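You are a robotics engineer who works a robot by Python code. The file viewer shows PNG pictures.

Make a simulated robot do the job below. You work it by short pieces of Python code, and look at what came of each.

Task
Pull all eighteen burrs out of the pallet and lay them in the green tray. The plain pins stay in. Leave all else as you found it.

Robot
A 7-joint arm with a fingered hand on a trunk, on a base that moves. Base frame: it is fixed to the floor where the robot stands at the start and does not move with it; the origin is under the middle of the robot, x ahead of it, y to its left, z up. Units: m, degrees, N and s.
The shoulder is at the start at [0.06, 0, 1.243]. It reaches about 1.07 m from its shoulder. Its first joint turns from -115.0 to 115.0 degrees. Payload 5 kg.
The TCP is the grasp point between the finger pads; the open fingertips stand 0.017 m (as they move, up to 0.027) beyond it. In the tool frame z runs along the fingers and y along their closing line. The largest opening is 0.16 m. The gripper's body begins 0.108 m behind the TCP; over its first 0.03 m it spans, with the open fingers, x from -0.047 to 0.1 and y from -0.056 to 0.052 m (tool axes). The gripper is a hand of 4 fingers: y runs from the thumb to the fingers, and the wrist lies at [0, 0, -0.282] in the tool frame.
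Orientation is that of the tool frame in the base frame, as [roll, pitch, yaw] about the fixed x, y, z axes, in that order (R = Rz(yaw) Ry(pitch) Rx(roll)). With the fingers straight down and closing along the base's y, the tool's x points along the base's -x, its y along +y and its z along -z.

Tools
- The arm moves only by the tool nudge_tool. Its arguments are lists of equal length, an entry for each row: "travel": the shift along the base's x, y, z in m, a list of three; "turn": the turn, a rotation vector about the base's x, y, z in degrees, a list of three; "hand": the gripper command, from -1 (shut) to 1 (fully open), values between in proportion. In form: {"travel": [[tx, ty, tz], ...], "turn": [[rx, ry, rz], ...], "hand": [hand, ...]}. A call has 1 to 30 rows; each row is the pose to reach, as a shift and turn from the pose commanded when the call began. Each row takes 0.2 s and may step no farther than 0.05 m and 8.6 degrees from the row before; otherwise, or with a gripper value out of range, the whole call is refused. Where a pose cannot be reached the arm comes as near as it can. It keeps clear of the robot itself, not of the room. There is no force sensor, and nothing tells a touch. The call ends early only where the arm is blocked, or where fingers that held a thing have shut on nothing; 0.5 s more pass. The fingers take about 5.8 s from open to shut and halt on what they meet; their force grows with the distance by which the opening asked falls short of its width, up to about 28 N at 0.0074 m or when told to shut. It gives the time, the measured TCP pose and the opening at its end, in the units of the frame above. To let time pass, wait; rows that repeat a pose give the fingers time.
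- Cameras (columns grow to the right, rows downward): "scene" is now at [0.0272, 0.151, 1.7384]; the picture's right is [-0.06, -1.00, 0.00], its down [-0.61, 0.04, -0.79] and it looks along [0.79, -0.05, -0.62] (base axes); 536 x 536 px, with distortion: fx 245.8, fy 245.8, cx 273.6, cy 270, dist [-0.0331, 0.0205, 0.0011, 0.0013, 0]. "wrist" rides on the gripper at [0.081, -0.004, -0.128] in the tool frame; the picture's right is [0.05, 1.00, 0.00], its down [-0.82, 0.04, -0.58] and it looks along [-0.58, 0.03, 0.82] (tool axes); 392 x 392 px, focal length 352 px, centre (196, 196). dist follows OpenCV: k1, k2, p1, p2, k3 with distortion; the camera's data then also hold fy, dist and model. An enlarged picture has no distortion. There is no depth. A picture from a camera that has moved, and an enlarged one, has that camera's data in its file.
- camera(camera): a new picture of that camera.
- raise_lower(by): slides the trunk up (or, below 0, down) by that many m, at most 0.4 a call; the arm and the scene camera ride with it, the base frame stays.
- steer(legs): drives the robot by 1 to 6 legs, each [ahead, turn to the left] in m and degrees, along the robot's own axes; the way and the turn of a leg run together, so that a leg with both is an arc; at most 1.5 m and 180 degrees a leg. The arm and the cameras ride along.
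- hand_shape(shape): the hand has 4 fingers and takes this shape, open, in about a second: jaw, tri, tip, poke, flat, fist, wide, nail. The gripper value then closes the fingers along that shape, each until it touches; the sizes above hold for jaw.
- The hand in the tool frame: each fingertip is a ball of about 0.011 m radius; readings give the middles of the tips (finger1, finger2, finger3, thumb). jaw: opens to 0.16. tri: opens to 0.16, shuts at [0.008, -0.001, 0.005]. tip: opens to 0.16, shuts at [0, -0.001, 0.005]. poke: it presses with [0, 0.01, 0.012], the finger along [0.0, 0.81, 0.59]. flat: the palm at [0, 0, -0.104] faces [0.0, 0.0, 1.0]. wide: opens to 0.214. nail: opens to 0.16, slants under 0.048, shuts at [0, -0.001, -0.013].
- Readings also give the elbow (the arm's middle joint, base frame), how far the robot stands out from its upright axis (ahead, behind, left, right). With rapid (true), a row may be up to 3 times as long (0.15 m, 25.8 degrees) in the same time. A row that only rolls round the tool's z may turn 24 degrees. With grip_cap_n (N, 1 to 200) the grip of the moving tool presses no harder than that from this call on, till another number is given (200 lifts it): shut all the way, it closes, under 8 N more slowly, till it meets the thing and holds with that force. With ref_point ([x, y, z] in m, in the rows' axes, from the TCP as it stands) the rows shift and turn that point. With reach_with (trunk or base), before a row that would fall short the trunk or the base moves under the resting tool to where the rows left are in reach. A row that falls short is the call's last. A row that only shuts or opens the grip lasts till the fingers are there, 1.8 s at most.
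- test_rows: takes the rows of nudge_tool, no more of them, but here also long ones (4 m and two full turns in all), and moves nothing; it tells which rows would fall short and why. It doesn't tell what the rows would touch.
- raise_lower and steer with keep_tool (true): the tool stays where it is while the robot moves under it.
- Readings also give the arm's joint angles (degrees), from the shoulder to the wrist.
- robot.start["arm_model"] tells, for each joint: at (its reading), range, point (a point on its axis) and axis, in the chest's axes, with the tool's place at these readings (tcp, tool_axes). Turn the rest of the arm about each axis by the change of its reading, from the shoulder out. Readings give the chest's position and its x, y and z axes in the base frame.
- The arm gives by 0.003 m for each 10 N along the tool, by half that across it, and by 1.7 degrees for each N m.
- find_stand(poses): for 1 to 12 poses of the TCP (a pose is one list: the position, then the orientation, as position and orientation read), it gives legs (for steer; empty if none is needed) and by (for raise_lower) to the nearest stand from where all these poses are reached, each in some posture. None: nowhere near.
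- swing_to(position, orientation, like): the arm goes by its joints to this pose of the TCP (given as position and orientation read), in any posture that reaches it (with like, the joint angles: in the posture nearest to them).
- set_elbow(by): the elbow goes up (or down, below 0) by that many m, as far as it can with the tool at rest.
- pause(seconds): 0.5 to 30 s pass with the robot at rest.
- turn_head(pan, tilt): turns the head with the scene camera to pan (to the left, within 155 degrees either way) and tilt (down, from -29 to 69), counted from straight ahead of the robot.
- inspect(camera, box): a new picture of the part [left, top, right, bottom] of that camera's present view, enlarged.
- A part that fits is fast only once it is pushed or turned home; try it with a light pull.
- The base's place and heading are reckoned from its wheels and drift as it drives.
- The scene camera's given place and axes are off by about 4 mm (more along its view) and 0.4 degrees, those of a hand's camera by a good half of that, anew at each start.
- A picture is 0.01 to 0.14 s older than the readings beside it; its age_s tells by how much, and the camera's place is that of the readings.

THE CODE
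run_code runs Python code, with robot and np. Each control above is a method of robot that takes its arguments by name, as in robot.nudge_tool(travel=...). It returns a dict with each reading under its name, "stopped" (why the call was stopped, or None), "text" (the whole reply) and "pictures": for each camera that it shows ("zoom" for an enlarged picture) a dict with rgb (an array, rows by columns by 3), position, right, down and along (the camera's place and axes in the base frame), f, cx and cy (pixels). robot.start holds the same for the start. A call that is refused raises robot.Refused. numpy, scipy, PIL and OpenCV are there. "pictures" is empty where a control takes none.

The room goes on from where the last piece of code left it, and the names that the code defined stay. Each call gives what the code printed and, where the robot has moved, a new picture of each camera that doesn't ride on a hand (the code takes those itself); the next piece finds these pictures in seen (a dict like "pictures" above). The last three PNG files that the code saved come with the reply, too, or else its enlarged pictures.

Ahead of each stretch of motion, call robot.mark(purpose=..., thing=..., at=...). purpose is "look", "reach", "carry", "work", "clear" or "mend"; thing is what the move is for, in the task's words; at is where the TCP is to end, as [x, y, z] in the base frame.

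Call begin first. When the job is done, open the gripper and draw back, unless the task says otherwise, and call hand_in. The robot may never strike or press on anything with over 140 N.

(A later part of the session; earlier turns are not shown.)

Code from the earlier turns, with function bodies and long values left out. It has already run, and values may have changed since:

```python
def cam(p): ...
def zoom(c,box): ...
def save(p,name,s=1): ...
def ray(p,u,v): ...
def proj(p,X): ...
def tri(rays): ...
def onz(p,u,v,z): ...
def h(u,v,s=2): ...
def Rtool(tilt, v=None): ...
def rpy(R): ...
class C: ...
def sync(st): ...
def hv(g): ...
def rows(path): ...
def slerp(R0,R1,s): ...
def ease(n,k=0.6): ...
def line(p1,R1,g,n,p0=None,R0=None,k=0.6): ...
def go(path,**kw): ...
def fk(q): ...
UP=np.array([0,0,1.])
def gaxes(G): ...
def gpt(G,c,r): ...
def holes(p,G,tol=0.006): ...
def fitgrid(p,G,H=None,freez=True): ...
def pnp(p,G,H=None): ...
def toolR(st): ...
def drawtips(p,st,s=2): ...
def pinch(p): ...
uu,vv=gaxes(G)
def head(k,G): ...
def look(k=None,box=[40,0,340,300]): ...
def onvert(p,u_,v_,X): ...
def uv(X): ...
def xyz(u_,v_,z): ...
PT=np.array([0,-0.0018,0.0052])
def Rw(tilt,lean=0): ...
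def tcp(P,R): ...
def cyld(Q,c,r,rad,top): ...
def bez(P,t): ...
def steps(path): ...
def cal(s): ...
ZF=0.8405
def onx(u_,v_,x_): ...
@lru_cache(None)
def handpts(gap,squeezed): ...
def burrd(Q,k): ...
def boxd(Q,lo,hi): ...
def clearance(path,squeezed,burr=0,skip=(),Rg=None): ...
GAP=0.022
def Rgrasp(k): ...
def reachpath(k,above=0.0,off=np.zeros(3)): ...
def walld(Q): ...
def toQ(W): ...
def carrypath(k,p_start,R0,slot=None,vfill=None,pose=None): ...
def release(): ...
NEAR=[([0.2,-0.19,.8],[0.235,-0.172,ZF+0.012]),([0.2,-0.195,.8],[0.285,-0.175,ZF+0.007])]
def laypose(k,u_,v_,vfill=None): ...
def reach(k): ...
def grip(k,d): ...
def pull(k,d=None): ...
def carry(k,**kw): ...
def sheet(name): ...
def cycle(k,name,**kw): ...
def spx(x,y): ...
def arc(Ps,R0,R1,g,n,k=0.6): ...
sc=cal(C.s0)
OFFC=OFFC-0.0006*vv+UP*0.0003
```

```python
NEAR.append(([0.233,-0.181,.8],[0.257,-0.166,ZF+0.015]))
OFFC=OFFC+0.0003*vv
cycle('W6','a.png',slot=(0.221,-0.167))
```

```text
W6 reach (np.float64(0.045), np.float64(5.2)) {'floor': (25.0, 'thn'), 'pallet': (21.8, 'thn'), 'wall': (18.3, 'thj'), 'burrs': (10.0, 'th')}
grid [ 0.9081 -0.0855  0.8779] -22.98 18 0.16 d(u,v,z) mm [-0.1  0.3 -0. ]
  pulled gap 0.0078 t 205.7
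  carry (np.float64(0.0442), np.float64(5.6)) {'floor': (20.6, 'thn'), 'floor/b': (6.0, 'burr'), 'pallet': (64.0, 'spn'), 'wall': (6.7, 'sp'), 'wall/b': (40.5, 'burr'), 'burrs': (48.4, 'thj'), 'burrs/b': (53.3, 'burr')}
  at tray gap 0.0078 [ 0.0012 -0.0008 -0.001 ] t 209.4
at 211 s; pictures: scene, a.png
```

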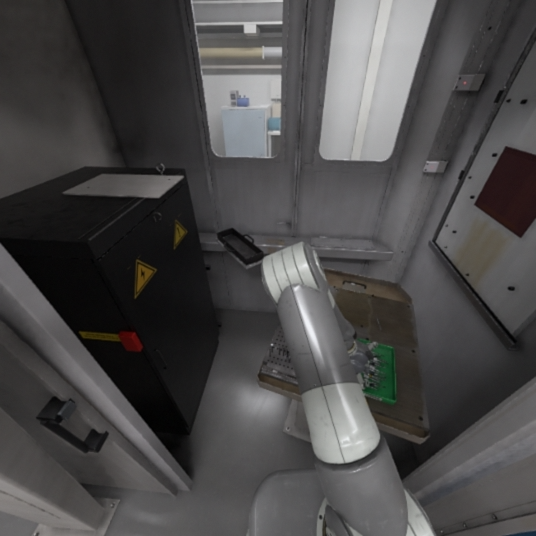

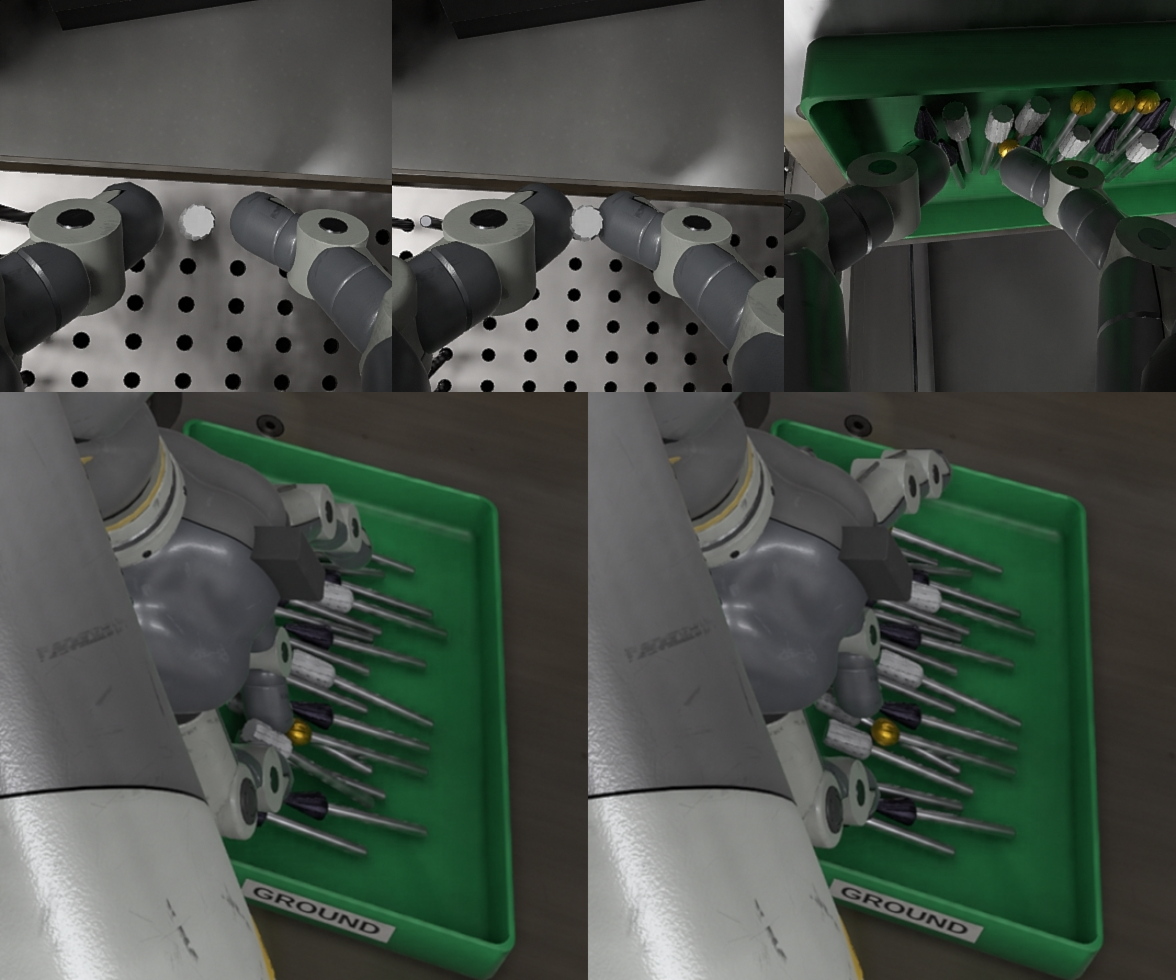

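```python
Pa=C.p+C.R@PT;Pb=xyz(0.2,-0.115,1.05);R1=Rw(-20,0);path=[]
n=24
for i in range(1,n+1):
    t=i/n;s_=1-(1-t)**1.6
    R=slerp(C.R,R1,s_**1.5);path.append((tcp(bez([Pa,Pa+UP*0.11,Pb],s_),R),R,GAP if i<2 else 0.16))
left={'W6'};print(steps(path),clearance([(a,b,min(0.16,round(GAP+0.0056*max(0,i),3))) for i,(a,b,c) in enumerate(path)],False));left=set()
robot.mark(purpose='clear',thing='green tray',at=[float(x) for x in path[-1][0]])
st=go(path);print(st['text'])
w=robot.camera(camera='wrist')['pictures']['wrist'];save(w,'a.png',3)
s=zoom('scene',[255,295,345,385]);save(s,'b.png',2)
```

```text
(np.float64(0.0143), np.float64(2.8)) {'floor': (33.6, 'thn'), 'pallet': (77.8, 'body'), 'wall': (23.1, 'thj'), 'burrs': (70.7, 'body')}
t: 216.2
position: [0.7242, -0.2297, 1.0542]
orientation: [-179.9, -19.8, 66.9]
finger_gap: 0.1592
shape: tip
fingertips: [[0.0305, 0.1241, -0.0149], [0.0007, 0.0908, 0.0056], [-0.0296, 0.1251, -0.015], [0.0002, -0.0925, 0.0042]]
joint angles: [38.2, 29.4, 2.4, 104.1, 6.1, 62.4, -44.5]
elbow: [0.4302, -0.1379, 1.5607]
joints allow a turn about the tool's z of: [300.0, -170.0]
trunk travel left (down, up): [-0.853, 0.137]
robot x, y, heading: [0.1954, 0.0012, -0.1]
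stands out: [0.672, 0.302, 0.345, 0.38]
chest position: [0.1938, 0.0003, 1.2431]
chest axes: [[1.0, 0.0017, 0.0], [-0.0017, 1.0, 0.0003], [0.0, -0.0003, 1.0]]
head pan, tilt: [-3.6, 38.0]
at 216 s; pictures: scene, a.png, b.png
```

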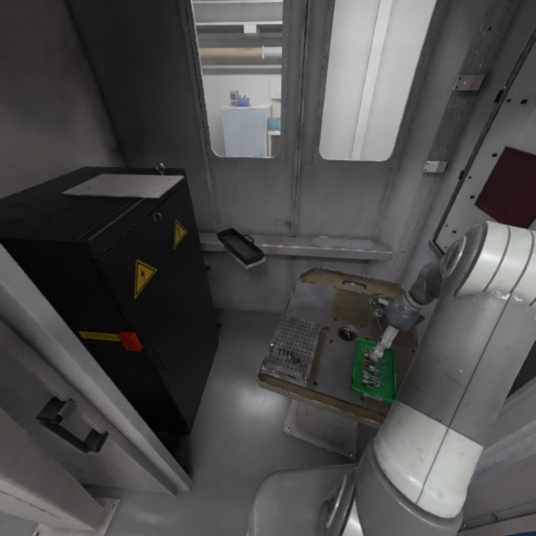

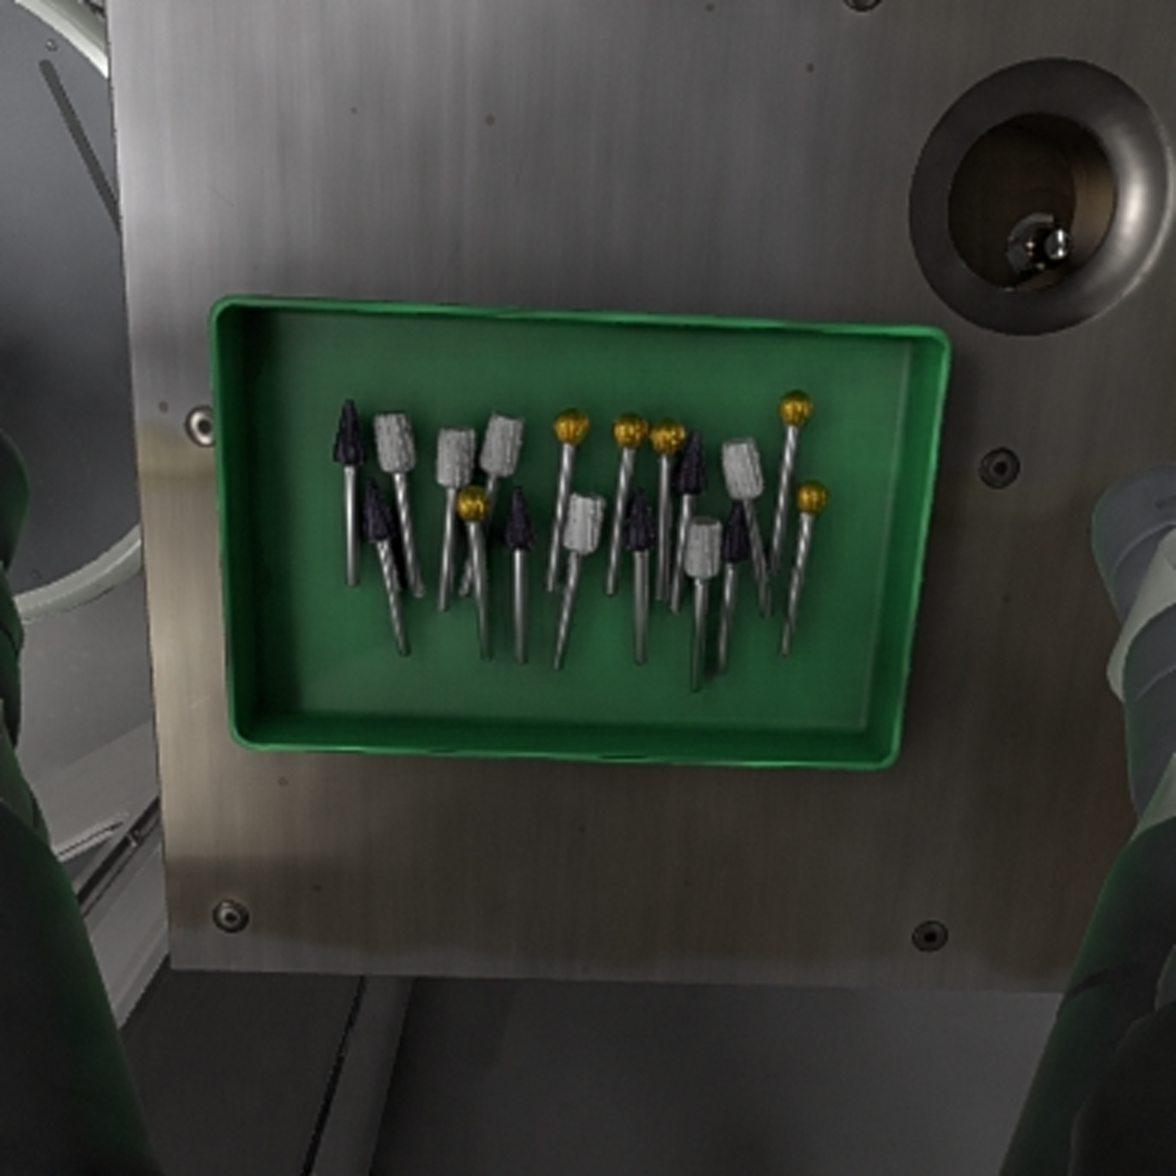

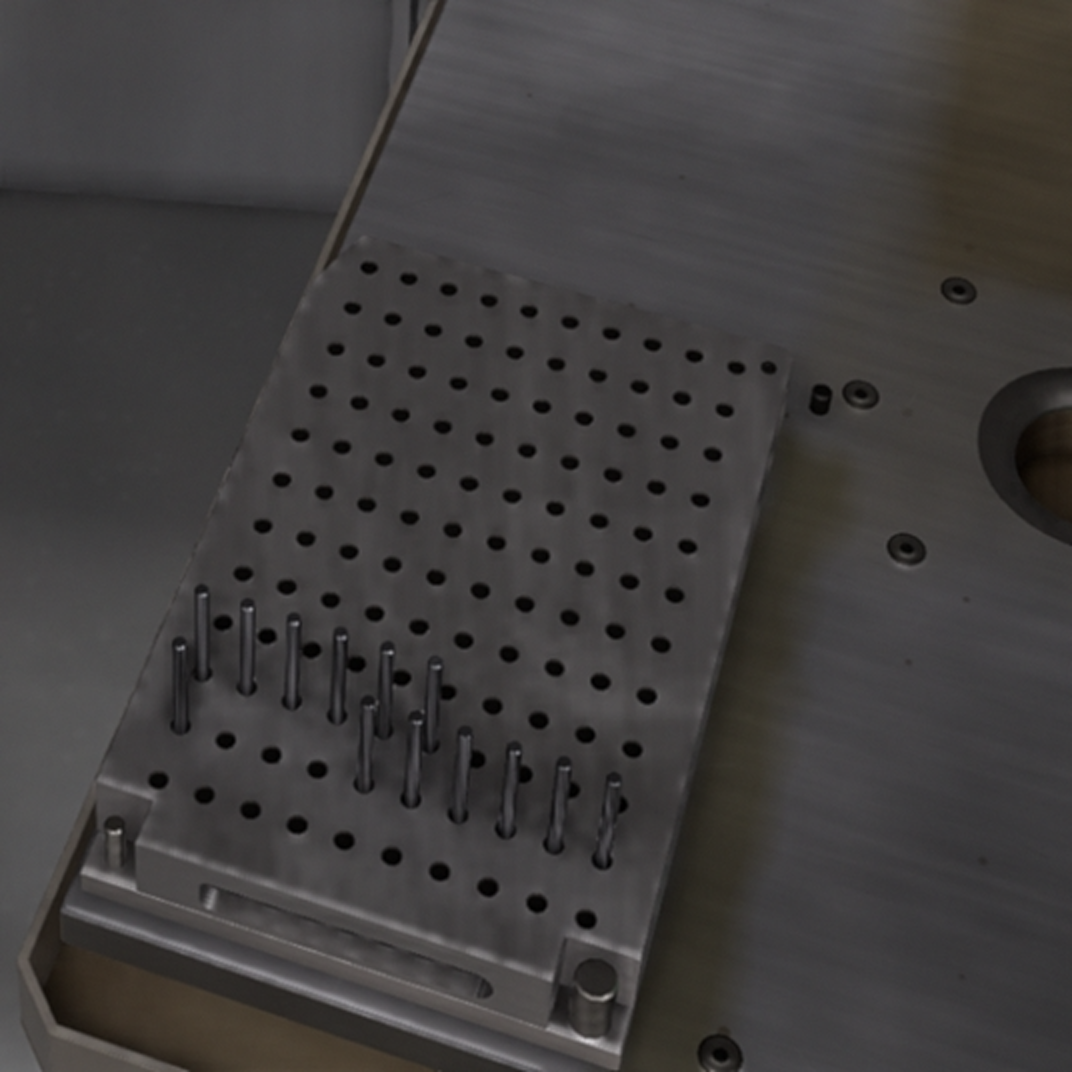

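Request:
hand_in()

```text
Handed in.
```

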